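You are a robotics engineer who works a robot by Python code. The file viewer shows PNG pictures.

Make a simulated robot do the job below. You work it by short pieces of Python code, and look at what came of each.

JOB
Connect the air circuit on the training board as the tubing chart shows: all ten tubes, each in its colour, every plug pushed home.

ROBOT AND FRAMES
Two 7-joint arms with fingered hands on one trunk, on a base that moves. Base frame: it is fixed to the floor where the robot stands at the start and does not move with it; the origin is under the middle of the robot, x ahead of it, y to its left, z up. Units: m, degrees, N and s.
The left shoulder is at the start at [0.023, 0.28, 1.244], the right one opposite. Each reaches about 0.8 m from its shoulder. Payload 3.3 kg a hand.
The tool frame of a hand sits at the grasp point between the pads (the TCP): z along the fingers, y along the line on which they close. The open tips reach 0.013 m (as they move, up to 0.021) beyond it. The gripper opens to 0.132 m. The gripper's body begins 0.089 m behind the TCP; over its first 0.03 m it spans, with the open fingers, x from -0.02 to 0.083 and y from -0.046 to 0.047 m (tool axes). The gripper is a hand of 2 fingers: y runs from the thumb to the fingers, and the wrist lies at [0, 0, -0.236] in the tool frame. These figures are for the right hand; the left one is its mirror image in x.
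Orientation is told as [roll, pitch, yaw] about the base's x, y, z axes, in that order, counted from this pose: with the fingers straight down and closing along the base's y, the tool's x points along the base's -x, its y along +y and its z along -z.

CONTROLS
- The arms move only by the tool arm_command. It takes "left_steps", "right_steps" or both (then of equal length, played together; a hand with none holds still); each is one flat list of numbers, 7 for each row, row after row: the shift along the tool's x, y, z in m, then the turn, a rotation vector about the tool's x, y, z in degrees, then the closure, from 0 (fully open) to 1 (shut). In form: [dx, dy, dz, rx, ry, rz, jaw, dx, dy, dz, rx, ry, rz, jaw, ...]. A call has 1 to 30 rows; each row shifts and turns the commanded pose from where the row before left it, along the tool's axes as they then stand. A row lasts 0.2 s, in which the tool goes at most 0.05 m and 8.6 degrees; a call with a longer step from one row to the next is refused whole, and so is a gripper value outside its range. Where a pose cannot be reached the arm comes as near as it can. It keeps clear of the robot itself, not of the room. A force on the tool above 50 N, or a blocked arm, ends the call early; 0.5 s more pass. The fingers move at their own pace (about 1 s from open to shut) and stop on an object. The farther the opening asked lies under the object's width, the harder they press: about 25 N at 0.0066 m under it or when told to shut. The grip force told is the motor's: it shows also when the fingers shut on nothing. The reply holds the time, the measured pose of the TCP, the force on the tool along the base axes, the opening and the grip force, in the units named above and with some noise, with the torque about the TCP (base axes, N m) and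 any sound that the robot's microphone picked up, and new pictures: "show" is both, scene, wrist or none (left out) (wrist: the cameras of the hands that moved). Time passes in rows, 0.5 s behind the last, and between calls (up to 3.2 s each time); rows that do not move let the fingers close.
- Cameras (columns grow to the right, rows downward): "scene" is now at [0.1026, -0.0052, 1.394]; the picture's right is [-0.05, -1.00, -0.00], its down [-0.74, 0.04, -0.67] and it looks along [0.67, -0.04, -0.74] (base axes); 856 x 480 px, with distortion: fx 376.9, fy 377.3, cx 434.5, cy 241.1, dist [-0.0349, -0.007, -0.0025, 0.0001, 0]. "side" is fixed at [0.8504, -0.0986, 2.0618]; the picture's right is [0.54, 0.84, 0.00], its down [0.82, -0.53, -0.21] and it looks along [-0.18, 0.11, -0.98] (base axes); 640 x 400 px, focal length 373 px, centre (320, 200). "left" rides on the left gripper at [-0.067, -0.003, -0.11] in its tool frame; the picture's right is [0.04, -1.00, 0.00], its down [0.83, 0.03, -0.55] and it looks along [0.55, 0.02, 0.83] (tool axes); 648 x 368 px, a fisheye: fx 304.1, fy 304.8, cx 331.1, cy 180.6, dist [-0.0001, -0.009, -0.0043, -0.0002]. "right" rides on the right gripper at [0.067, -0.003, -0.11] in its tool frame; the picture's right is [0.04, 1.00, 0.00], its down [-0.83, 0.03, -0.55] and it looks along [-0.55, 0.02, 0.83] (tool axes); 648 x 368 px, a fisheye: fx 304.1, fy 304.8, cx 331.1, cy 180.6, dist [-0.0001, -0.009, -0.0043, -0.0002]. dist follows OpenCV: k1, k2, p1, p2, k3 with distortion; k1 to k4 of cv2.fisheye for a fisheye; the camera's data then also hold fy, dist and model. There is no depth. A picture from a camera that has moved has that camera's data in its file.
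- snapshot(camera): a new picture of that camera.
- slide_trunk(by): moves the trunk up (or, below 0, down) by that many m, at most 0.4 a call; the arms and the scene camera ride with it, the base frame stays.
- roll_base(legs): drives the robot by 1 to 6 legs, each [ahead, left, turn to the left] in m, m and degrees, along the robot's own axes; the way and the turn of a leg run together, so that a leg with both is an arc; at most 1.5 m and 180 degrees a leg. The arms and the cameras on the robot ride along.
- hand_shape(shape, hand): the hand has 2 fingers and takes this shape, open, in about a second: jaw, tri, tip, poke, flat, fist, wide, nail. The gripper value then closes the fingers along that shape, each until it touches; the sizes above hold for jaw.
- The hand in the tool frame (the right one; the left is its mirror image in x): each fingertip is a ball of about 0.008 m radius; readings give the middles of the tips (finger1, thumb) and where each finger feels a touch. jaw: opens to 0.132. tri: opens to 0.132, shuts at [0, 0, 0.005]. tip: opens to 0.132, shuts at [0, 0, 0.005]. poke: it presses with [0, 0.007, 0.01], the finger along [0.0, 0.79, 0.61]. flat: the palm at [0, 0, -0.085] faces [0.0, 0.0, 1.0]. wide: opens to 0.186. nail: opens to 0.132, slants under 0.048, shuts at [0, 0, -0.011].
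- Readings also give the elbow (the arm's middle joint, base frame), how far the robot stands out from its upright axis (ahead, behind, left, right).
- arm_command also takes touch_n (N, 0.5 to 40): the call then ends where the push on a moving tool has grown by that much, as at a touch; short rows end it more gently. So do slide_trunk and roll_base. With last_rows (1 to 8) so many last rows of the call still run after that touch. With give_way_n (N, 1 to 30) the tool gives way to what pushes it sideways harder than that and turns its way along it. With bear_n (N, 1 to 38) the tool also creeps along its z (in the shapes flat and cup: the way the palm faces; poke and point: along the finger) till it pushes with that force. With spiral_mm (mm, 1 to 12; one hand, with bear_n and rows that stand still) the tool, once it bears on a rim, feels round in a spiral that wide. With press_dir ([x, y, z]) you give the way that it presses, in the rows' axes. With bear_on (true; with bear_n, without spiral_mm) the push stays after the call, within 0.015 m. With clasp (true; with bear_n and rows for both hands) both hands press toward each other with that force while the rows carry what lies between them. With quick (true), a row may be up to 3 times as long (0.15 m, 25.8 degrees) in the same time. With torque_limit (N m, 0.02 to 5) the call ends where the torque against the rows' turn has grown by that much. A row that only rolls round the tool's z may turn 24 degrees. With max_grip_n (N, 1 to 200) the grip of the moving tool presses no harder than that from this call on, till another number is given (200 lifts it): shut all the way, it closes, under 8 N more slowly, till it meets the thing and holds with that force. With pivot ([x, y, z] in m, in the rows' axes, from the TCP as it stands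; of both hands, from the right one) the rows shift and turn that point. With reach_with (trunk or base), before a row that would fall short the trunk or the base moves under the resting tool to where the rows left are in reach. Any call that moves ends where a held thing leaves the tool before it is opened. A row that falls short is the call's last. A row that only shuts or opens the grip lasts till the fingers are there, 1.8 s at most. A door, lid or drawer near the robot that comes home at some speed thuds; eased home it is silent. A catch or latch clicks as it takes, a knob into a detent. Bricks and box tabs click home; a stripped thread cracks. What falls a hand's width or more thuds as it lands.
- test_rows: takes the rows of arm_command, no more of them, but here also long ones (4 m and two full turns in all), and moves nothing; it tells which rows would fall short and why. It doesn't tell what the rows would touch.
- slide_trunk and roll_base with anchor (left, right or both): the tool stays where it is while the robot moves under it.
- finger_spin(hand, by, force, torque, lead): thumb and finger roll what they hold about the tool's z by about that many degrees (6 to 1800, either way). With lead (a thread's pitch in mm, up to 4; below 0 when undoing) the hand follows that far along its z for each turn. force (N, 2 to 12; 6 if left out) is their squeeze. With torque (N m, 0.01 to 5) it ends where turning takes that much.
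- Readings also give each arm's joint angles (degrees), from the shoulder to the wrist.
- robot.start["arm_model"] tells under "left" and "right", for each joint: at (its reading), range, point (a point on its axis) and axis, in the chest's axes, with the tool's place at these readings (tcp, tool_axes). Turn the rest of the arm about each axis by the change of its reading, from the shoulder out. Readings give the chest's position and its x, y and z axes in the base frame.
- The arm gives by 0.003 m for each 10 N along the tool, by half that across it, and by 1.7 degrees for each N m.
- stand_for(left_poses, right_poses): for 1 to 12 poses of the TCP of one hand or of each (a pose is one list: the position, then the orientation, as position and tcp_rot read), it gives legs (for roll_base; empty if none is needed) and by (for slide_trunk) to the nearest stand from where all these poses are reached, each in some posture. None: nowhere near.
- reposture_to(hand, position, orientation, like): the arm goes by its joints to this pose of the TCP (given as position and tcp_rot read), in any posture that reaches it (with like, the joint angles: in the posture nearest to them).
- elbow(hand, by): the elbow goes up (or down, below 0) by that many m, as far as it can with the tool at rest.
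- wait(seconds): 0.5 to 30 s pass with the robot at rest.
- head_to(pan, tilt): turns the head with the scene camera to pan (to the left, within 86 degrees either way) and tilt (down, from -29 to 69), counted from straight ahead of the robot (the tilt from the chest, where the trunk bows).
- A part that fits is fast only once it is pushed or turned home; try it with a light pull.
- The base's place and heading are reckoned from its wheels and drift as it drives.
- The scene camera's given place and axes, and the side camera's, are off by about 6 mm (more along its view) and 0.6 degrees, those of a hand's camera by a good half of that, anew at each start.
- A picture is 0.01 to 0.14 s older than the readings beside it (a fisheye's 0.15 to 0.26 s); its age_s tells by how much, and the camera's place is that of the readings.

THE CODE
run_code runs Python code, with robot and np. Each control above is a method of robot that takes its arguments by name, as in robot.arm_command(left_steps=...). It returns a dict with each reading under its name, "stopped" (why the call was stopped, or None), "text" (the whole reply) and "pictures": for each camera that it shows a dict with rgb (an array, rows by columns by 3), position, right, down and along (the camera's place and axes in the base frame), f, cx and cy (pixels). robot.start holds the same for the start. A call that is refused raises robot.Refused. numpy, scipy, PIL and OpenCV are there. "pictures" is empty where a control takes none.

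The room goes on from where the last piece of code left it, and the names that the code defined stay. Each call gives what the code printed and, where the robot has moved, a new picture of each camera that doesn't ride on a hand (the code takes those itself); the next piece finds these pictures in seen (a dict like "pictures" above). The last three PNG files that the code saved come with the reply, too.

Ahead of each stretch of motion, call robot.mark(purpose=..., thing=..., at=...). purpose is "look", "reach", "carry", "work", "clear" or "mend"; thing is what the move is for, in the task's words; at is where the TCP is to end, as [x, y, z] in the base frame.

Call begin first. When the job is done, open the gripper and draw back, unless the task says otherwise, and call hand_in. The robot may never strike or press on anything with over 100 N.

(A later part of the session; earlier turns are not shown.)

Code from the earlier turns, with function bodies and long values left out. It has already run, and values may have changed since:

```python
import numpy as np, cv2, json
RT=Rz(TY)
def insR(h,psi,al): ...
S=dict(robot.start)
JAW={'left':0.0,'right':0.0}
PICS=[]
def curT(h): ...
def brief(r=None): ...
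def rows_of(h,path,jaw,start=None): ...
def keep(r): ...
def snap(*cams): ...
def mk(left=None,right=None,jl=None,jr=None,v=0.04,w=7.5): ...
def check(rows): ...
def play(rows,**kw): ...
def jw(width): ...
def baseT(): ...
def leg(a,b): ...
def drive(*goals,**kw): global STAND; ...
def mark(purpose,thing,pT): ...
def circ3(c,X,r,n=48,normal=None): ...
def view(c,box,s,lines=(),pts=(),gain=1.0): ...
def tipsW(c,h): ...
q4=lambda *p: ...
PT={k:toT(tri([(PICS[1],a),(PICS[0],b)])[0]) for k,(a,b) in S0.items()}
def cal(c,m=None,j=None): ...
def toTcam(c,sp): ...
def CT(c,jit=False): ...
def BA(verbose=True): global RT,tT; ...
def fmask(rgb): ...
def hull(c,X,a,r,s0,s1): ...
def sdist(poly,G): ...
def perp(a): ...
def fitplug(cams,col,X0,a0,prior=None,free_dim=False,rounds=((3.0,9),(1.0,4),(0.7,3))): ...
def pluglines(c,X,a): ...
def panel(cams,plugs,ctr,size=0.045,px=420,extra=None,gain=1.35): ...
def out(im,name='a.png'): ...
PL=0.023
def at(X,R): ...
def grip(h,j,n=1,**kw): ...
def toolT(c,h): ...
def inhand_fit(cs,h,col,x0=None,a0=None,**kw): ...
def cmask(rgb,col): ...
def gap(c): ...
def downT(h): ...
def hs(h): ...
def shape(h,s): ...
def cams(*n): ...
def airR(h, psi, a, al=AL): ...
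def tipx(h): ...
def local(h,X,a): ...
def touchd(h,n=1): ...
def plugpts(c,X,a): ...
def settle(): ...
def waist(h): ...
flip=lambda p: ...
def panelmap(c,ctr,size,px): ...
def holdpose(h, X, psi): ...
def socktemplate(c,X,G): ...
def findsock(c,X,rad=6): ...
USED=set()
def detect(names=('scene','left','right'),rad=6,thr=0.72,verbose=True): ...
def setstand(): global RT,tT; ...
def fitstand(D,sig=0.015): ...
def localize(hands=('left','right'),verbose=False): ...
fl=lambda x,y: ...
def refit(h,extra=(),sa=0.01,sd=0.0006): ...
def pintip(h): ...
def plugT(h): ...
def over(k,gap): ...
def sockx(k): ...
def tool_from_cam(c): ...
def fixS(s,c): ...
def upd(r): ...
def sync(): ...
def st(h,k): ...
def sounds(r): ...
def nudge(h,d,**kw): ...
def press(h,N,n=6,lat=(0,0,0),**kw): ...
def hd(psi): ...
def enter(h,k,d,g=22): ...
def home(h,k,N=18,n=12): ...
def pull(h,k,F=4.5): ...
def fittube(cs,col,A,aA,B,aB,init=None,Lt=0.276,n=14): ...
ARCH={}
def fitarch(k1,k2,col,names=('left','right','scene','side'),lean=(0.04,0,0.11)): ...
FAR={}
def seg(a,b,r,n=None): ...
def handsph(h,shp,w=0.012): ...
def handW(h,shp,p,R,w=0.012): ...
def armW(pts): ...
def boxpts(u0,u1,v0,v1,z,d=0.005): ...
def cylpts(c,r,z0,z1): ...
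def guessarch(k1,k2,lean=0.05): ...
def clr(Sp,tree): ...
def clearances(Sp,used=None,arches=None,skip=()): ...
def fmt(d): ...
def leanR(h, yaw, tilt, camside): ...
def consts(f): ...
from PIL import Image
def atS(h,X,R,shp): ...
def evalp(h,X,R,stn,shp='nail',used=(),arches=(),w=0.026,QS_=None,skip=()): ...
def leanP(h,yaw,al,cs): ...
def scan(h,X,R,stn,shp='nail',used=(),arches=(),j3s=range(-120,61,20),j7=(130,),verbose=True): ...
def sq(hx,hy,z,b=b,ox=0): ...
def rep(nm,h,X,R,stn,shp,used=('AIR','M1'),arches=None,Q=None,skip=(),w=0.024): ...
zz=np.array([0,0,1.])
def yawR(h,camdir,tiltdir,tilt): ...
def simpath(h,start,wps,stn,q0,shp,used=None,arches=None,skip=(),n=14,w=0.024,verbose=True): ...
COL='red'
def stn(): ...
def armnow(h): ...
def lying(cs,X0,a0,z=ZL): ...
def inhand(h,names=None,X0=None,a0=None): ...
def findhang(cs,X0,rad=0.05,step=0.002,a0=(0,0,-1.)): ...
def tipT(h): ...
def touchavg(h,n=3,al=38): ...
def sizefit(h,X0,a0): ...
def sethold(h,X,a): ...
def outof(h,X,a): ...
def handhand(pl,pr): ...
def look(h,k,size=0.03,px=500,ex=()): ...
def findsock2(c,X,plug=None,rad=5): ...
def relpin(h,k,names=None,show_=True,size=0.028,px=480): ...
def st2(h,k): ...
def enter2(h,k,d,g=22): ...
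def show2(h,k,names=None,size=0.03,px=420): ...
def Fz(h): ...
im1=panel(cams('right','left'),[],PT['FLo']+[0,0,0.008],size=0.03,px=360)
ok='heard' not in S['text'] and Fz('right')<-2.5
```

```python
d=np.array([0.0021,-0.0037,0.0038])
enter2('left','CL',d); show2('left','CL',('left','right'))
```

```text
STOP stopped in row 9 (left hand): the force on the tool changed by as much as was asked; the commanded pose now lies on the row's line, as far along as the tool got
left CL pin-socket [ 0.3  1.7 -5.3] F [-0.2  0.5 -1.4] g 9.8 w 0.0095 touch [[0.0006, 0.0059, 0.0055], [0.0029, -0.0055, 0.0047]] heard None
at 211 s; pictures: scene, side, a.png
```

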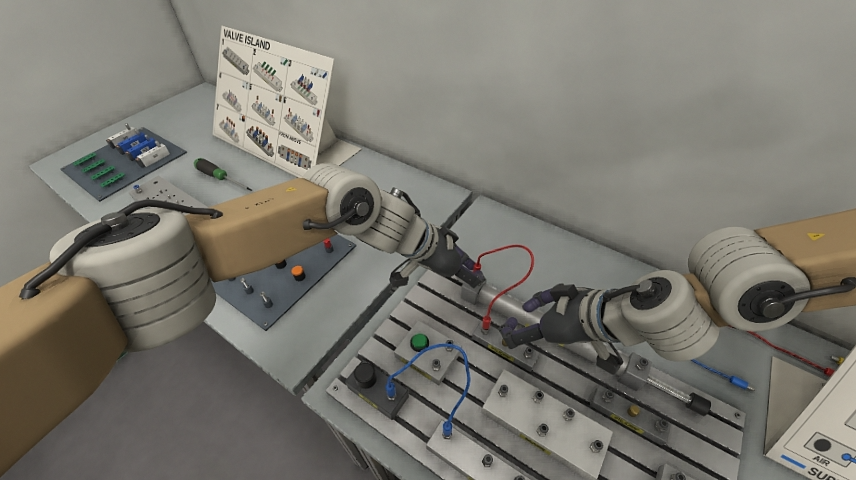

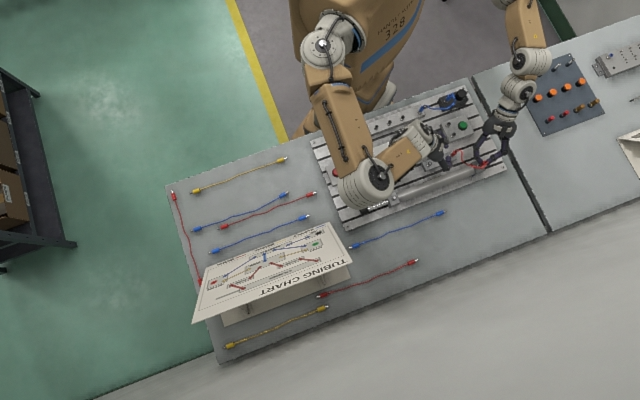

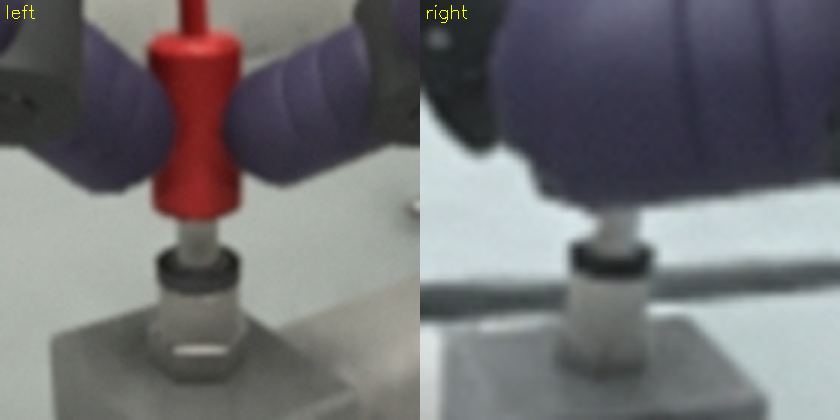

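```python
print(S['left_fingertips'],S['left_finger_force'])
X_,a_=plugT('left'); local('left',*sizefit('left',X_,a_))
for i in range(len(PICS)-12,len(PICS)):
    s=PICS[i]['S']; print(i,PICS[i]['cam'],s['time'],s['left_finger_force'],s['left_fingertips'],s['left_touch'])
touchavg('left',2)
```

```text
[[0.0002, 0.0108, 0.0047], [-0.0005, -0.0117, 0.0041]] 9.8
left plug vs tips mm: out 5.2 along 0.9 side -0.1 | alpha 39.4 side -1.3
224 right 196.9 15.7 [[-0.0004, 0.01, 0.0041], [-0.0003, -0.0113, 0.004]] [[0.0006, 0.0058, 0.0052], [0.0023, -0.0075, 0.004]]
225 left 199.6 16.4 [[-0.0004, 0.01, 0.0041], [-0.0003, -0.0113, 0.004]] [[0.0008, 0.0068, 0.0048], [0.0015, -0.0071, 0.0045]]
226 right 199.6 16.4 [[-0.0004, 0.01, 0.0041], [-0.0003, -0.0113, 0.004]] [[0.0008, 0.0068, 0.0048], [0.0015, -0.0071, 0.0045]]
227 left 201.4 15.6 [[-0.0001, 0.011, 0.0047], [-0.0003, -0.0113, 0.004]] [[0.0015, 0.0059, 0.0048], [0.0008, -0.0074, 0.0035]]
228 right 201.4 15.6 [[-0.0001, 0.011, 0.0047], [-0.0003, -0.0113, 0.004]] [[0.0015, 0.0059, 0.0048], [0.0008, -0.0074, 0.0035]]
229 right 202.0 15.7 [[-0.0001, 0.011, 0.0047], [-0.0003, -0.0113, 0.004]] [[0.0007, 0.0064, 0.0051], [0.0013, -0.0071, 0.003]]
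230 left 202.0 15.7 [[-0.0001, 0.011, 0.0047], [-0.0003, -0.0113, 0.004]] [[0.0007, 0.0064, 0.0051], [0.0013, -0.0071, 0.003]]
231 left 208.2 16.0 [[-0.0001, 0.011, 0.0047], [-0.0003, -0.0113, 0.004]] [[0.001, 0.0057, 0.0053], [0.0016, -0.0062, 0.0042]]
232 right 208.2 16.0 [[-0.0001, 0.011, 0.0047], [-0.0003, -0.0113, 0.004]] [[0.001, 0.0057, 0.0053], [0.0016, -0.0062, 0.0042]]
233 scene 208.2 16.0 [[-0.0001, 0.011, 0.0047], [-0.0003, -0.0113, 0.004]] [[0.001, 0.0057, 0.0053], [0.0016, -0.0062, 0.0042]]
234 left 211.0 9.8 [[0.0002, 0.0108, 0.0047], [-0.0005, -0.0117, 0.0041]] [[0.0006, 0.0059, 0.0055], [0.0029, -0.0055, 0.0047]]
235 right 211.0 9.8 [[0.0002, 0.0108, 0.0047], [-0.0005, -0.0117, 0.0041]] [[0.0006, 0.0059, 0.0055], [0.0029, -0.0055, 0.0047]]
left touch out [[0.8, 3.0], [1.2, 2.8]] mean 2.0 apart 22.5 g 9.9
at 212 s; pictures: scene, side
```

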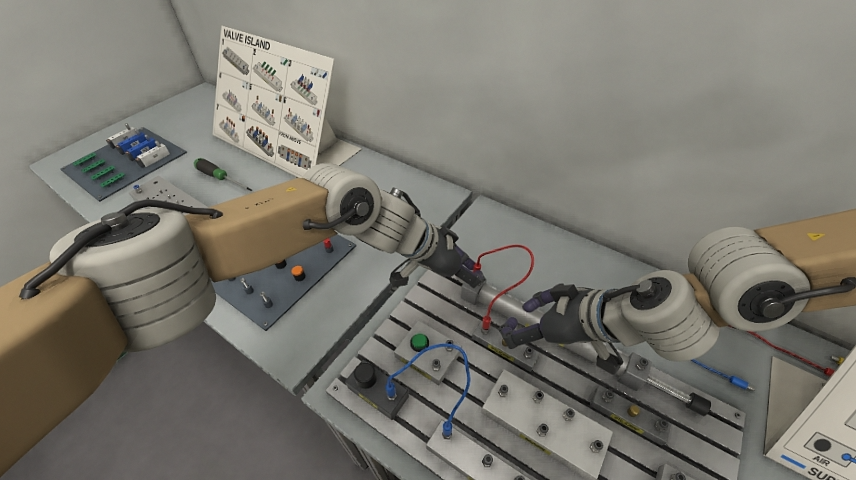

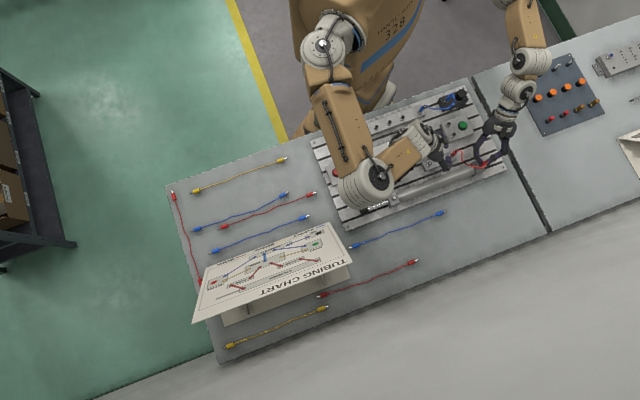

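```python
print(S['left_mean force'],S['left_contact_force'],S['left_torque'])
for i in range(200,len(PICS)):
    s=PICS[i]['S']
    if PICS[i]['cam']=='left': print(i,s['time'],s.get('left_mean force'),s['left_contact_force'],s.get('right_mean force'))
```

```text
[-0.41, 0.49, -1.53] [-0.2, 0.9, -2.2] [-0.01, 0.01, 0.0]
201 173.5 None [-0.2, -0.2, 0.0] None
202 175.3 [-0.29, -0.35, 0.34] [-0.2, -0.6, -0.1] [0.2, -0.12, -0.14]
205 176.7 [-0.38, 0.08, 0.1] [1.0, 0.6, -0.1] [0.06, 0.05, -0.37]
206 178.3 [-0.1, 0.2, 0.37] [-0.3, 0.2, -0.5] [0.22, 0.12, -0.48]
209 186.2 [0.02, -0.03, -0.22] [-0.8, 0.3, -0.7] [-0.09, 0.19, -0.07]
213 188.5 [0.03, 0.22, -0.06] [-0.8, -0.1, -0.6] [-0.06, 0.23, 0.23]
219 194.2 [-0.23, 0.01, 0.37] [-0.6, 0.4, 0.5] [-0.17, -0.25, -0.11]
223 196.9 [0.59, -0.15, -0.15] [-0.2, 0.0, 0.4] [-0.43, 0.43, -0.12]
225 199.6 [0.01, 0.0, -0.04] [0.4, -0.1, 0.5] [-0.71, -0.82, 12.64]
227 201.4 None [0.0, -0.1, 1.2] None
230 202.0 None [-0.6, 0.1, -0.5] None
231 208.2 [0.17, 0.37, -0.18] [-0.1, -0.1, 0.3] [-0.23, -0.14, 0.03]
234 211.0 [-0.09, 0.55, -1.44] [-0.2, -0.1, -1.4] [0.11, -0.23, 0.16]
at 212 s; pictures: none, as the robot has not moved
```

```python
mark('mend','red plug in the cylinder port',curT('left')[0]+0.005*hd(-30))
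p_,R_=curT('left')
grip('left',jw(0.017),n=1)
play(mk(left=[(p_+0.005*hd(-30),R_)],v=0.003)); snap('left','right')
Xs,as_=sizefit('left',X_+0.004*hd(-30),-zz); local('left',Xs,as_)
show2('left','CL',('left','right'))
```

```text
left plug vs tips mm: out -3.5 along -0.8 side -1.9 | alpha 38.1 side 1.3
at 214 s; pictures: scene, side, a.png
```

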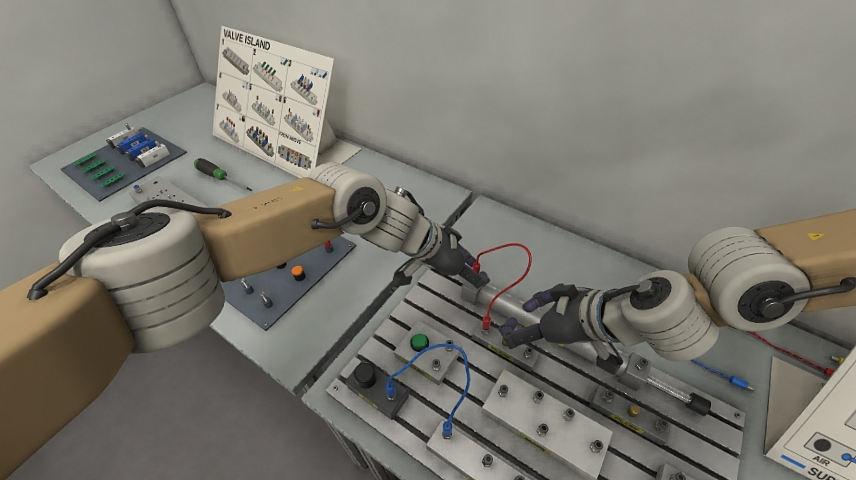

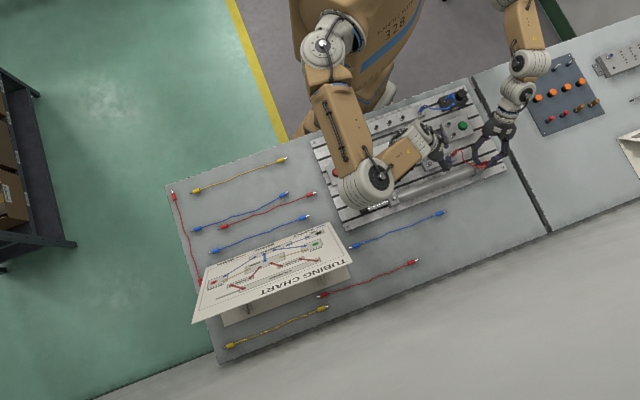

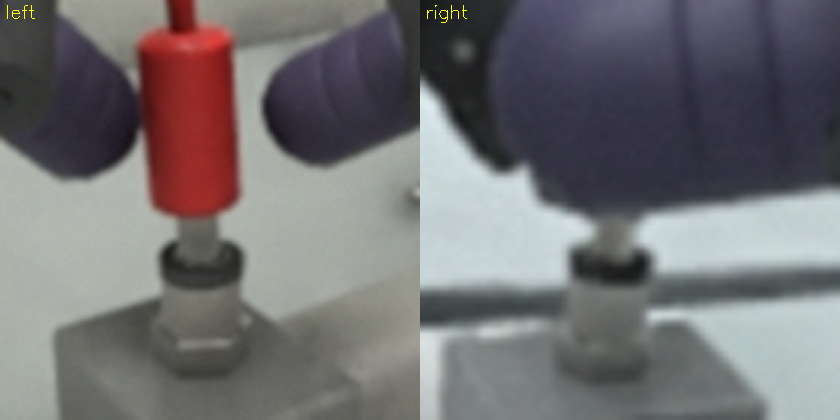

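```python
mark('work','red plug',curT('left')[0]-0.008*zz)
grip('left',1.0,n=1,max_grip_n=22); touchavg('left',1)
home('left','CL'); st2('left','CL'); touchavg('left',1); show2('left','CL',('left','right'))
```

```text
left touch out [[-1.2, -2.4]] mean -1.8 apart 22.1 g 21.9
heard snap None
left pin-socket mm [  9.2  -5.4 -17.4] F [ 3.8988  0.2427 10.89  ] w 0.0035 g 22.0 touch [[-0.0019, 0.0014, -0.0003], [-0.0021, -0.0042, -0.0017]]
left CL pin-socket [ 11.4  -7.4 -20.2] F [ 3.9  0.2 10.9] g 22.0 w 0.0035 touch [[-0.0019, 0.0014, -0.0003], [-0.0021, -0.0042, -0.0017]] heard snap
left touch out [[-3.8, -4.4]] mean -4.1 apart 9.7 g 22.0
at 218 s; pictures: scene, side, a.png
```

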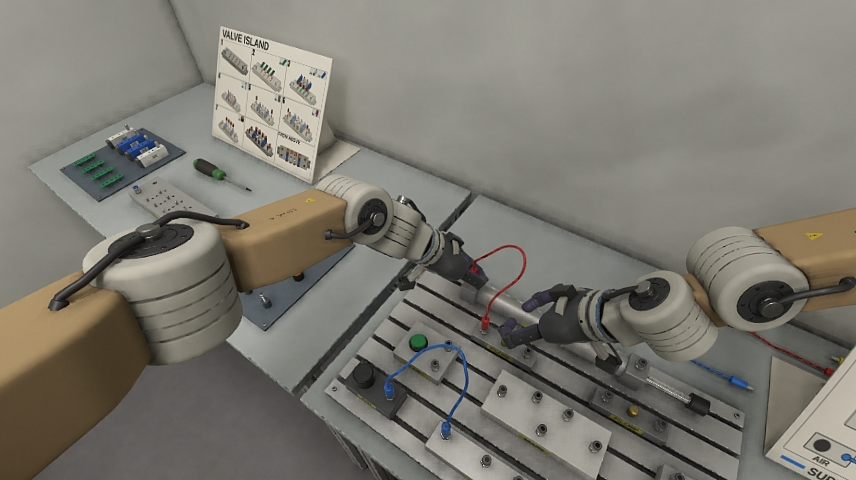

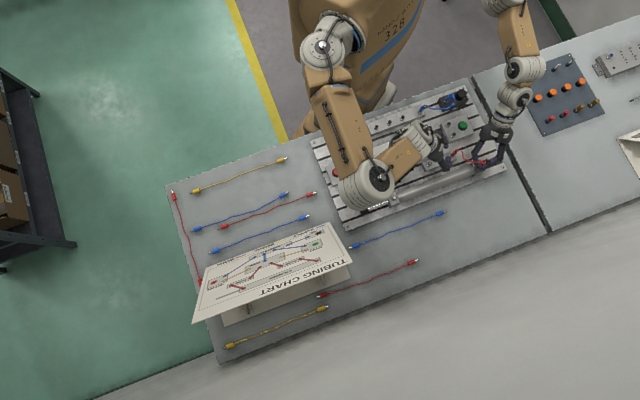

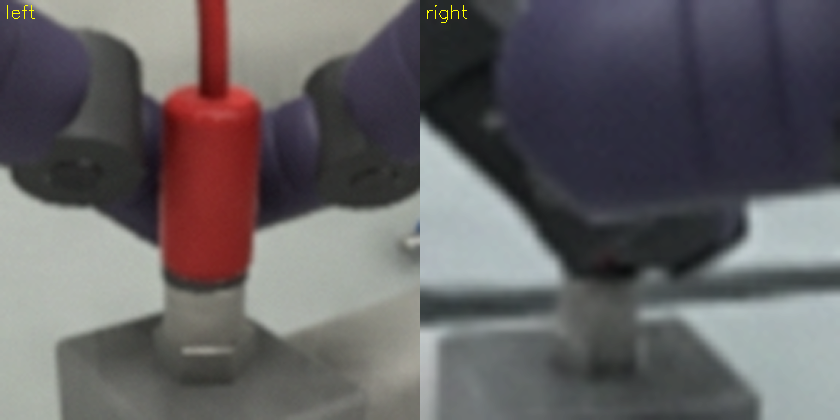

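```python
print(S['left_contact_force'])
pull('left','CL'); hs('left'); show2('left','CL',('left','right'))
```

```text
[15.0, -8.0, 8.7]
F0 8.7 heard None force in the pull 0.6
left t 219.3 w 0.001 g 21.7 tips [[-0.0001, 0.0018, 0.002], [0.0, -0.0065, 0.0028]] touch [[-0.0031, -0.0006, 0.0003], [-0.0023, -0.0035, -0.0008]] F [15.5, -10.1, 0.6] T [0.7032 0.6867 0.9293]
at 219 s; pictures: scene, side, a.png
```

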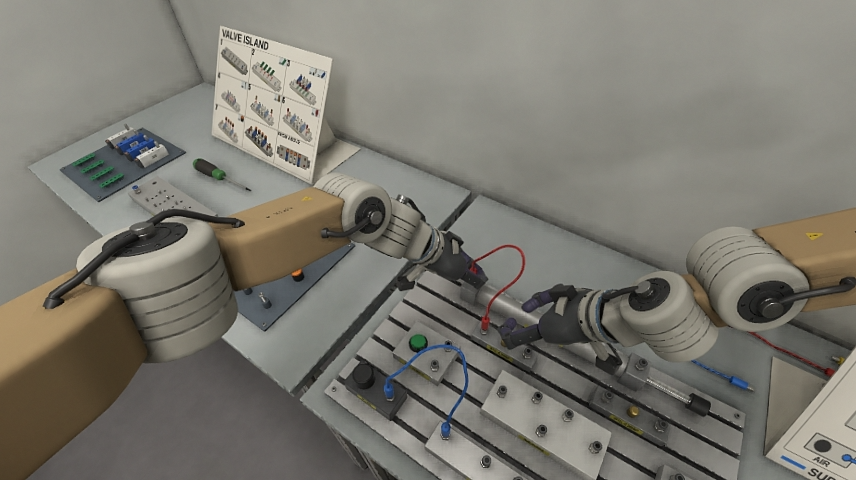

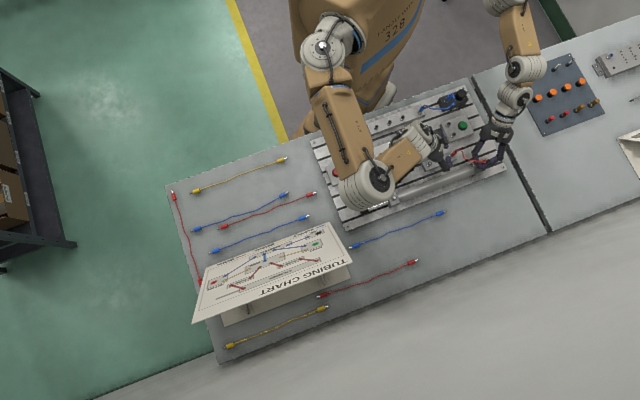

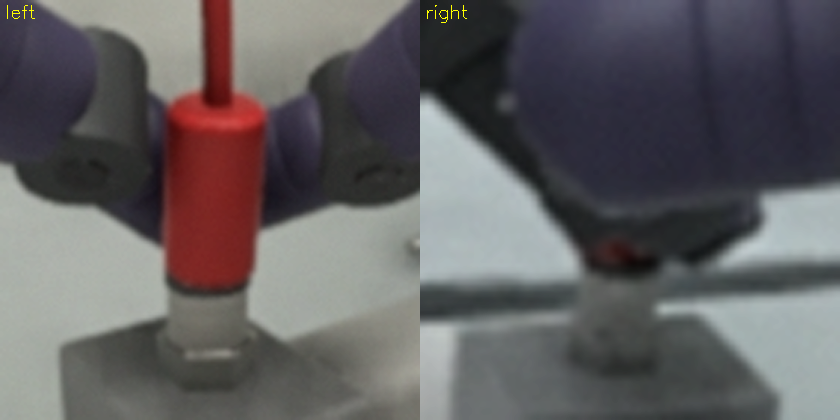

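```python
grip('left',jw(0.018),n=2); snap('left','right'); hs('left')
Xs,as_=sizefit('left',PT['CL']+zz*PL/2,-zz); local('left',Xs,as_)
show2('left','CL',('left','right'))
```

```text
left t 222.4 w 0.0174 g 0.0 tips [[0.0, 0.0169, 0.0051], [0.0001, -0.0162, 0.0054]] touch None F [0.83, -0.24, -0.29] T [0.7048 0.685  0.9311]
left plug vs tips mm: out -16.3 along -5.3 side -3.0 | alpha 39.4 side -1.4
at 222 s; pictures: scene, side, a.png
```

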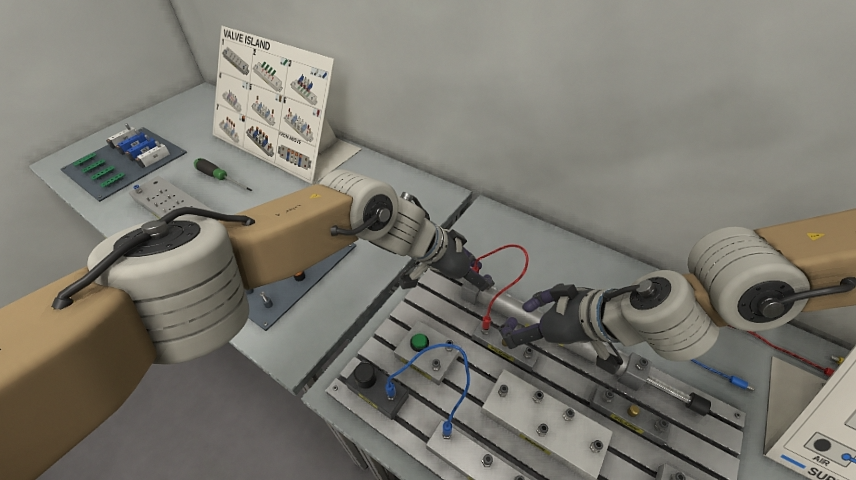

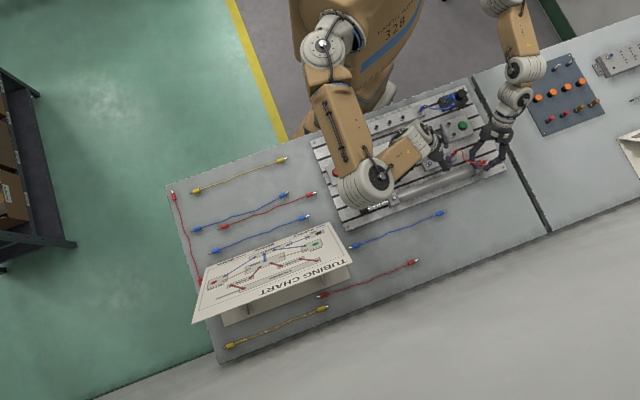

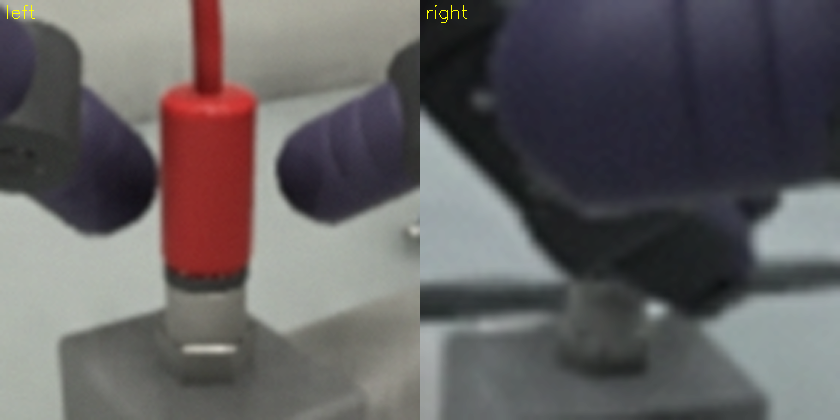

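```python
p_,R_=curT('left')
play(mk(left=[(p_-0.0135*hd(-30)-0.0027*R_[:,1]+0.001*zz,R_)],v=0.006)); snap('left')
Xs,as_=sizefit('left',PT['CL']+zz*PL/2,-zz); local('left',Xs,as_)
o_=outof('left',Xs,as_)
if abs(o_[0]+2)<1.5:
    grip('left',1.0,n=1,max_grip_n=12); touchavg('left',1); print(Fz('left'))
    pull('left','CL',F=4.5); hs('left')
show2('left','CL',('left','right'),px=360)
```

```text
left plug vs tips mm: out 7.6 along -5.5 side 0.5 | alpha 39.3 side -1.5
at 224 s; pictures: scene, side, a.png
```

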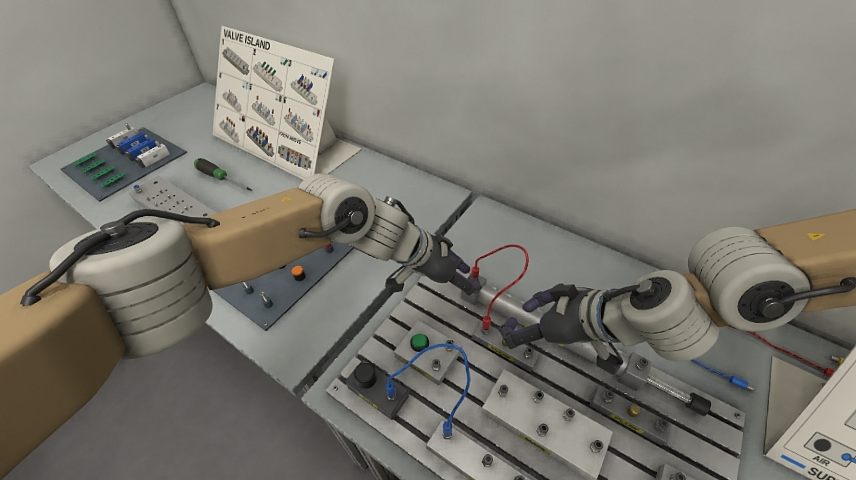

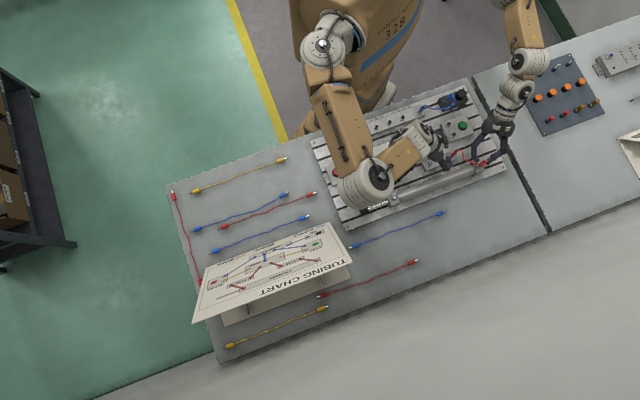

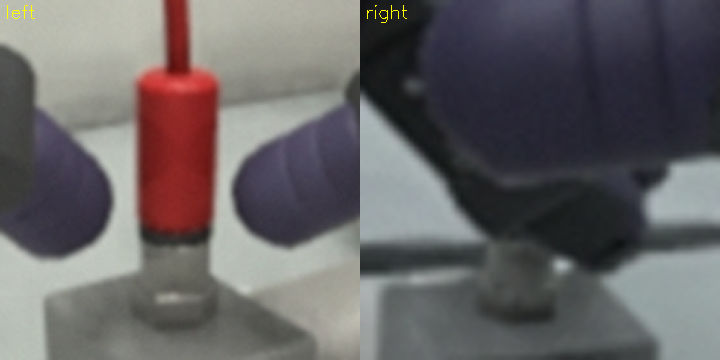

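```python
USED.add('CL')
snap('scene','side','left','right')
try:
    fitarch('CL','FLo','red',lean=(0.04,-0.04,0.1))
except Exception as e: print('arch',e)
print(ARCH.keys(), [ (k,v[np.argmax(v[:,2])].round(3)) for k,v in ARCH.items()])
X,a=lying(cams('scene','side'),*FAR['R2l']); print(X,a)
for z_ in (1.244,1.324):
  for tilt,yaw in ((15,72),(20,70),(25,70)):
    rep('%d %d'%(tilt,yaw),'right',X+.002*zz,yawR('right',yaw,yaw,tilt),stn()[:3]+(z_,),'nail',used=list(USED),arches=list(ARCH.values()),Q=[[75,55,-90,60,-40,10,160]])
```

```text
apex [0.7048 0.6205 1.0335] max u 0.713105778936804
dict_keys([('AIR', 'M1'), ('CL', 'FLo')]) [(('AIR', 'M1'), array([0.514, 0.628, 1.022])), (('CL', 'FLo'), array([0.705, 0.62 , 1.033]))]
[0.907  0.3789 0.857 ] [0.3097 0.9508 0.    ]
15 72    err 0.000 [ 76  38 -83  24 -69   9 129] elb [0.69 0.27 1.19] | H wall 18 chart 142 board 109 plugs 133 tubes 273 | A wall 33 chart 81 board 185 plugs 191 tubes 287
20 70    err 0.000 [ 68  46 -63  36 -70  -2 129] elb [0.68 0.23 1.17] | H wall 20 chart 129 board 108 plugs 132 tubes 278 | A wall 41 chart 45 board 175 plugs 186 tubes 296
25 70    err 0.000 [ 62  50 -56  43 -67  -1 129] elb [0.68 0.2  1.16] | H wall 21 chart 117 board 106 plugs 132 tubes 282 | A wall 47 chart 21 board 166 plugs 183 tubes 306
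15 72    err 0.000 [  70   29 -125   16  -37   41  159] elb [0.67 0.3  1.21] | H wall 18 chart 142 board 109 plugs 133 tubes 273 | A wall 33 chart 96 board 185 plugs 191 tubes 261
20 70    err 0.000 [  67   34 -103   18  -45   31  144] elb [0.67 0.28 1.22] | H wall 20 chart 129 board 108 plugs 132 tubes 278 | A wall 41 chart 73 board 175 plugs 186 tubes 284
25 70    err 0.000 [ 63  38 -87  20 -48  24 133] elb [0.67 0.26 1.21] | H wall 21 chart 117 board 106 plugs 132 tubes 282 | A wall 47 chart 46 board 166 plugs 183 tubes 306
at 224 s; pictures: none, as the robot has not moved
```

```python
def headings(h,k,psis,shp,st_=None,used=None,arches=None,al=38):
    used=list(USED) if used is None else used; arches=list(ARCH.values()) if arches is None else arches
    for psi in psis:
        R=insR(h,psi,al); Xp=PT[k]+zz*PL/2
        r,ch,ca=evalp(h,Xp,R,st_ or stn(),shp,used,arches,0.022,[[80,30,-90,90,-40,0,0]],(k,))
        print(h,k,psi,'e%.3f'%r[1],np.round(r[0]).astype(int),'| H board %.0f plugs %.0f tubes %.0f'%tuple(ch[x]*1e3 for x in ('board','plugs','tubes')),'| A tubes %.0f chart %.0f'%(ca['tubes']*1e3,ca['chart']*1e3))
headings('left','FLi',(-70,-55,-40,-25,-10,5),'jaw')
headings('left','MArl',(-70,-40,-10,5),'jaw')
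headings('right','MArl',(45,60,75),'nail')
headings('right','FLi',(60,75,95),'nail')
```

```text
left FLi -70 e0.008 [  78  -23 -130   39  -18   35  -16] | H board 19 plugs 33 tubes -1 | A tubes 46 chart 499
left FLi -55 e0.000 [ 66 -17 -89  42 -47   1 -40] | H board 19 plugs 26 tubes 8 | A tubes 27 chart 488
left FLi -40 e0.000 [ 58 -12 -80  58 -44 -22 -31] | H board 18 plugs 19 tubes 1 | A tubes 13 chart 477
left FLi -25 e0.000 [ 51 -12 -78  66 -40 -40 -23] | H board 16 plugs 19 tubes -2 | A tubes 14 chart 458
left FLi -10 e0.000 [ 46 -14 -78  68 -31 -55 -18] | H board 15 plugs 26 tubes 10 | A tubes 27 chart 434
left FLi 5 e0.000 [ 43 -19 -80  65 -20 -66 -14] | H board 14 plugs 37 tubes 31 | A tubes 44 chart 404
left MArl -70 e0.000 [ 66 -14 -90  58 -52   1 -43] | H board 20 plugs 18 tubes -5 | A tubes 23 chart 481
left MArl -40 e0.000 [ 52  -7 -81  80 -48 -37 -21] | H board 20 plugs 16 tubes -18 | A tubes 41 chart 474
left MArl -10 e0.000 [ 40 -12 -82  84 -32 -68 -12] | H board 20 plugs 19 tubes 24 | A tubes 77 chart 440
left MArl 5 e0.000 [ 39 -18 -87  80 -21 -79  -7] | H board 20 plugs 17 tubes 42 | A tubes 84 chart 415
right MArl 45 e0.000 [ 38  41 -83 132 -45 -84  33] | H board 21 plugs 19 tubes 66 | A tubes 146 chart 122
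right MArl 60 e0.000 [ 20  51 -74 133   3 -66 -32] | H board 21 plugs 26 tubes 77 | A tubes 165 chart 149
right MArl 75 e0.000 [ 28  57 -72 131 -21 -50 -21] | H board 21 plugs 18 tubes 90 | A tubes 180 chart 144
right FLi 60 e0.000 [ 37  47 -73 119 -28 -56  -4] | H board 15 plugs 23 tubes 64 | A tubes 132 chart 123
right FLi 75 e0.000 [ 39  51 -72 116 -31 -39 -14] | H board 11 plugs 27 tubes 68 | A tubes 156 chart 125
right FLi 95 e0.000 [ 45  52 -73 108 -38 -18 -28] | H board 9 plugs 21 tubes 71 | A tubes 146 chart 124
at 224 s; pictures: none, as the robot has not moved
```

```python
XR2,aR2=X,a
Rk=yawR('right',70,70,20); Xk=atS('right',XR2+.002*zz,Rk,'nail')
pre=Xk+[-0.008,0,0.035+0.06]
wr=[(np.array([0.645,0.535,1.01]),yawR('right',245,76,36)),(np.array([0.74,0.46,1.06]),yawR('right',170,72,28)),(np.array([0.85,0.40,1.03]),yawR('right',105,70,22)),(pre,Rk)]
p_,R_=curT('left')
wl=[(p_-0.03*hd(-30)+0.03*zz,R_),(np.array([0.55,0.81,1.12]),insR('left',-20,38))]
q=simpath('right',curT('right'),wr,stn(),S['right_joint angles'],'nail',n=7,arches=list(ARCH.values()))
rows=mk(right=wr,left=wl,jr=jw(0.024),jl=jw(0.028),v=0.04,w=8.2); print(len(rows['right'])); check(rows)
```

```text
[0.634 0.591 0.969] e0.000 [ 72  48 -98 123 -34 -37  10] | H wall 290 chart 302 board 74 plugs 59 tubes 31 | A wall 227 chart 129 board 200 plugs 183 tubes 162
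[0.665 0.507 1.031] e0.000 [ 77  62 -80 132 -63 -20  50] | H wall 270 chart 269 board 127 plugs 134 tubes 94 | A wall 236 chart 159 board 272 plugs 257 tubes 245
[0.705 0.479 1.054] e0.000 [ 76  66 -69 126 -71 -11  76] | H wall 241 chart 232 board 146 plugs 135 tubes 112 | A wall 240 chart 168 board 297 plugs 281 tubes 272
[0.749 0.454 1.06 ] e0.000 [ 74  67 -65 117 -75  -7  98] | H wall 198 chart 207 board 152 plugs 138 tubes 149 | A wall 207 chart 171 board 306 plugs 291 tubes 291
[0.803 0.422 1.049] e0.000 [ 73  67 -63 101 -77  -4 115] | H wall 139 chart 164 board 154 plugs 143 tubes 210 | A wall 153 chart 159 board 305 plugs 295 tubes 309
[0.856 0.398 1.026] e0.000 [ 73  62 -63  79 -79  -3 128] | H wall 73 chart 129 board 160 plugs 154 tubes 237 | A wall 97 chart 124 board 300 plugs 295 tubes 325
[0.901 0.382 0.944] e0.000 [ 64  49 -52  44 -75  -9 131] | H wall 28 chart 109 board 142 plugs 142 tubes 256 | A wall 49 chart 78 board 246 plugs 249 tubes 315
25
25 rows: every row is in reach
left fingertips at the last pose, as now bent (base frame): [[0.699, 0.646, 1.115], [0.717, 0.675, 1.115]]
right fingertips at the last pose, as now bent (base frame): [[0.972, 0.155, 0.954], [0.939, 0.175, 0.955]]
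at 224 s; pictures: scene, side
```

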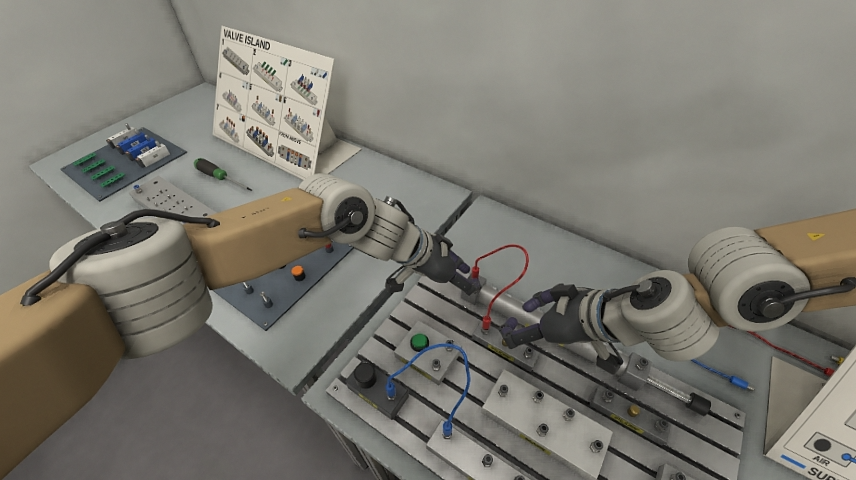

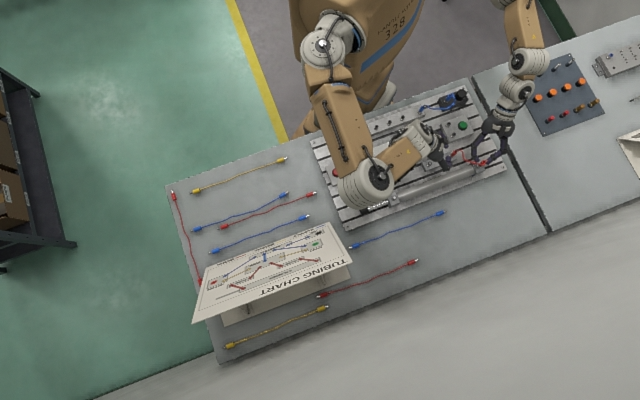

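```python
mark('reach','second red tube by the wall',Xk)
play(rows); upd(robot.slide_trunk(by=-0.06)); settle(); snap('right','scene','side','left'); brief(); armnow('right')
X,a=lying(cams('right'),XR2,aR2); print(X,a,np.degrees(np.arctan2(a[1],a[0])),tipT('right'))
out(panel(cams('right'),[(X,a)],X,size=0.07,px=500))
```

```text
t 231.6 stopped: None
left T [0.5503 0.8097 1.0605] z [ 0.58 -0.21 -0.79] F [-0.1, -0.4, -0.1] w 0.0269 g 0.0 q [ 79  30 -61 106 -78 -14  12]
right T [0.903  0.3804 0.885 ] z [ 0.12  0.32 -0.94] F [-0.6, -0.2, 0.3] w 0.0225 g 0.1 q [ 67  53 -63  51 -71  -3 138]
right [ 69  51 -65  47 -71  -2 137] A wall 48 chart 52 board 198 plugs 206 tubes 299 | H wall 27 chart 116 board 117 plugs 127 tubes 270
[0.9015 0.376  0.857 ] [-0.0046  1.      0.    ] 90.26341854093174 [0.9012 0.3775 0.8951]
at 232 s; pictures: scene, side, a.png
```

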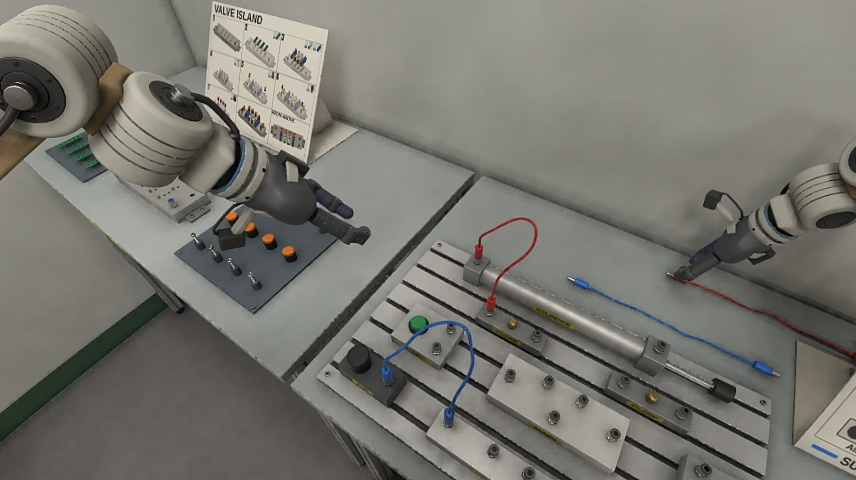

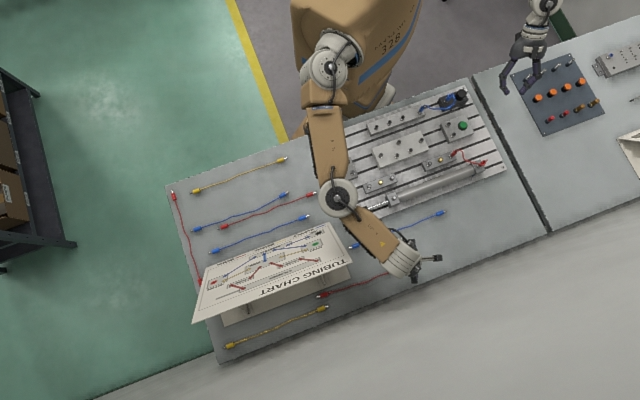

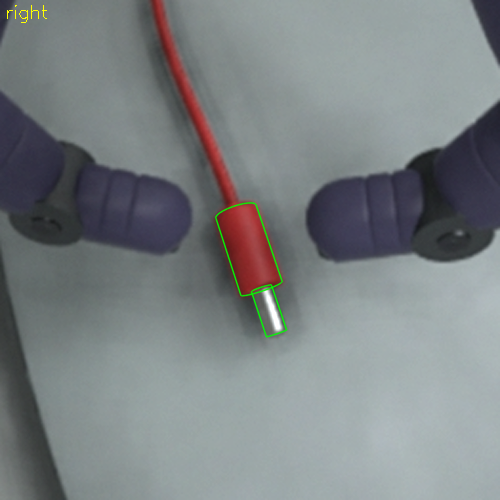

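```python
def pickdown(h,X,a,Rk,g=14,back=(0,0,0)):
    Xk=atS(h,[X[0],X[1],0.8565],Rk,'nail')
    print('clear',fmt(clearances(handW(h,'nail',Xk+0.003*zz,Rk,0.024))))
    mark('reach',COL+' plug on the table',Xk)
    play(mk(**{h:[(Xk+0.016*zz,Rk),(Xk+0.007*zz,Rk)]},v=0.01,w=4))
    play(mk(**{h:[(Xk-0.002*zz,Rk)]},v=0.002),touch_n=3)
    snap(h); hs(h)
    X2,a2=lying(cams(h),X,a,z=tipT(h)[2]-0.0022); d=X2-tipT(h); Rn=curT(h)[1]
    print('plug-tips along %.1f side %.1f'%(d@a2*1e3,d@Rn[:,1]*1e3))
    im=panel(cams(h),[(X2,a2)],X2,size=0.05,px=400)
    if S[h+'_touch'] is None or abs(d@a2)>0.005 or abs(d@Rn[:,1])>0.005:
        out(im); print('NOT CLOSED'); return False
    press(h,3,n=2,max_grip_n=6); JAW[h]=1.0; hs(h)
    p_,R_=curT(h); mark('carry',COL+' tube',p_+0.015*zz)
    play(mk(**{h:[(p_+0.015*zz+np.array(back),R_)]},v=0.005))
    grip(h,1.0,n=2,max_grip_n=g); snap(h); hs(h)
    X3,a3=inhand(h,X0=tipT(h),a0=a2)
    out(np.hstack([im,panel(cams(h),[(X3,a3)],X3,size=0.05,px=400)])); return True
Rk=yawR('right',82,74,15)
rep('k','right',X+.002*zz,Rk,stn(),'nail',used=list(USED),arches=list(ARCH.values()),Q=[S['right_joint angles']])
pickdown('right',X,a,Rk)
```

```text
k        err 0.000 [ 75  40 -85  27 -67  11 122] elb [0.69 0.26 1.19] | H wall 21 chart 138 board 101 plugs 127 tubes 261 | A wall 36 chart 78 board 183 plugs 189 tubes 287
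clear wall 21 chart 137 board 101 plugs 127 tubes 261
STOP stopped in row 6 (right hand): the force on the tool changed by as much as was asked; the commanded pose now lies on the row's line, as far along as the tool got
right t 235.7 w 0.0238 g 0.0 tips [[0.0004, 0.0197, -0.0096], [-0.0001, -0.0206, -0.0119]] touch [None, [-0.005, -0.0149, -0.0038]] F [0.3, -0.4, 1.0] T [0.903  0.3804 0.8473]
plug-tips along -1.3 side 0.6
right t 237.7 w 0.0095 g 6.2 tips [[-0.0003, 0.0109, -0.0112], [0.0, -0.0144, -0.0122]] touch [[-0.0008, 0.0053, -0.0112], [-0.0005, -0.0089, -0.0091]] F [-0.05, 0.21, 2.75] T [0.9027 0.3794 0.8473]
right t 239.8 w 0.0074 g 14.3 tips [[-0.0001, 0.0103, -0.0119], [0.0003, -0.013, -0.0124]] touch [[0.0002, 0.0055, -0.0108], [0.0012, -0.0079, -0.0106]] F [-0.06, -0.11, 0.02] T [0.9024 0.3798 0.8604]
right plug vs tips mm: out -3.2 along 2.0 side -0.6 | alpha 92.7 side -3.7
at 240 s; pictures: scene, side, a.png
```

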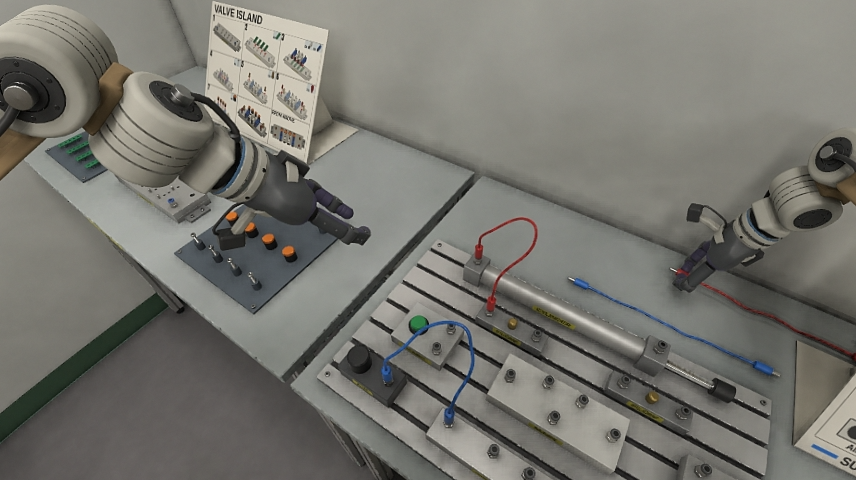

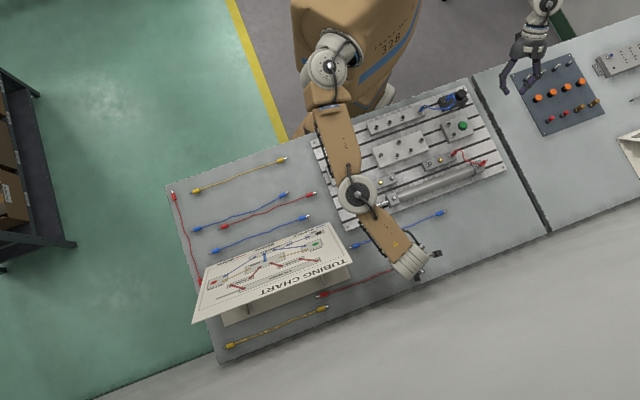

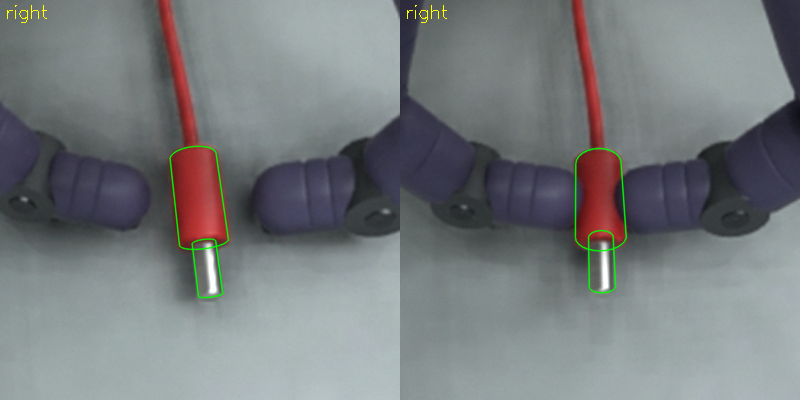

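```python
AR=lambda:list(ARCH.values())
N2=(0.09,0.53,0,1.324)
QN=[[80,30,-90,90,-40,0,0]]
kw=dict(used=list(USED),arches=AR(),Q=QN)
rep('hoR','right',[0.56,0.39,1.235],insR('right',60,22),N2,'nail',**kw)
rep('hoL','left',[0.59,0.445,1.0],insR('left',-50,38),N2,'jaw',**kw)
rep('swL','left',[0.59,0.45,1.2],insR('left',-50,38),N2,'jaw',**kw)
rep('swR','right',[0.57,0.40,0.985],insR('right',60,56),N2,'nail',**kw)
headings('left','FLi',(-60,-52),'jaw',N2); headings('right','MArl',(60,),'nail',N2)
wps=[(np.array([0.90,0.375,0.96]),yawR('right',86,72,20)),(np.array([0.897,0.335,1.08]),yawR('right',105,66,28)),(np.array([0.885,0.315,1.175]),yawR('right',130,64,33))]
q=simpath('right',curT('right'),wps,stn(),S['right_joint angles'],'nail',n=5,w=0.01)
rows=mk(right=wps,v=0.025,w=4.5); print(len(rows['right'])); check(rows)
```

```text
hoR      err 0.000 [ 127   24 -108   85  -65   31   10] elb [0.34 0.16 1.48] | H wall 371 chart 317 board 338 plugs 322 tubes 294 | A wall 406 chart 415 board 488 plugs 482 tubes 454
hoL      err 0.000 [ 74  -1 -81  68 -51 -26   2] elb [0.39 0.78 1.24] | H wall 365 chart 299 board 103 plugs 88 tubes 46 | A wall 426 chart 445 board 241 plugs 205 tubes 117
swL      err 0.000 [112  -1 -94  74 -58   3  31] elb [0.38 0.78 1.43] | H wall 365 chart 366 board 300 plugs 286 tubes 218 | A wall 428 chart 521 board 439 plugs 402 tubes 310
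swR      err 0.000 [ 52  45 -71  93 -29  -1 -32] elb [0.29 0.06 1.19] | H wall 370 chart 212 board 76 plugs 67 tubes 174 | A wall 448 chart 256 board 161 plugs 162 tubes 311
left FLi -60 e0.000 [ 65   8 -79  49 -43  -5 -33] | H board 19 plugs 29 tubes 6 | A tubes 34 chart 491
left FLi -52 e0.000 [ 62  10 -76  57 -41 -15 -26] | H board 19 plugs 24 tubes 8 | A tubes 23 chart 487
right MArl 60 e0.000 [ 59  17 -77  73 -43 -18 -26] | H board 21 plugs 26 tubes 77 | A tubes 165 chart 285
[0.902 0.38  0.86 ] e0.000 [ 71  39 -61  21 -74  -7 109] | H wall 26 chart 135 board 108 plugs 130 tubes 258 | A wall 37 chart 62 board 191 plugs 196 tubes 288
[0.9   0.376 0.953] e0.000 [ 75  52 -58  49 -84  -7 123] | H wall 30 chart 104 board 145 plugs 147 tubes 263 | A wall 46 chart 77 board 250 plugs 259 tubes 324
[0.898 0.348 1.044] e0.000 [ 93  65 -75  66 -84   7 120] | H wall 36 chart 86 board 202 plugs 205 tubes 308 | A wall 64 chart 95 board 311 plugs 314 tubes 374
[0.894 0.326 1.119] e0.000 [118  70 -96  70 -84  16 106] | H wall 47 chart 95 board 257 plugs 262 tubes 348 | A wall 79 chart 143 board 324 plugs 322 tubes 374
[0.885 0.315 1.175] e0.000 [ 140   69 -116   71  -84   24   92] | H wall 66 chart 98 board 300 plugs 307 tubes 375 | A wall 94 chart 190 board 327 plugs 322 tubes 374
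17
17 rows: every row is in reach
right fingertips at the last pose, as now bent (base frame): [[0.931, 0.106, 1.19], [0.913, 0.098, 1.179]]
at 240 s; pictures: scene, side
```

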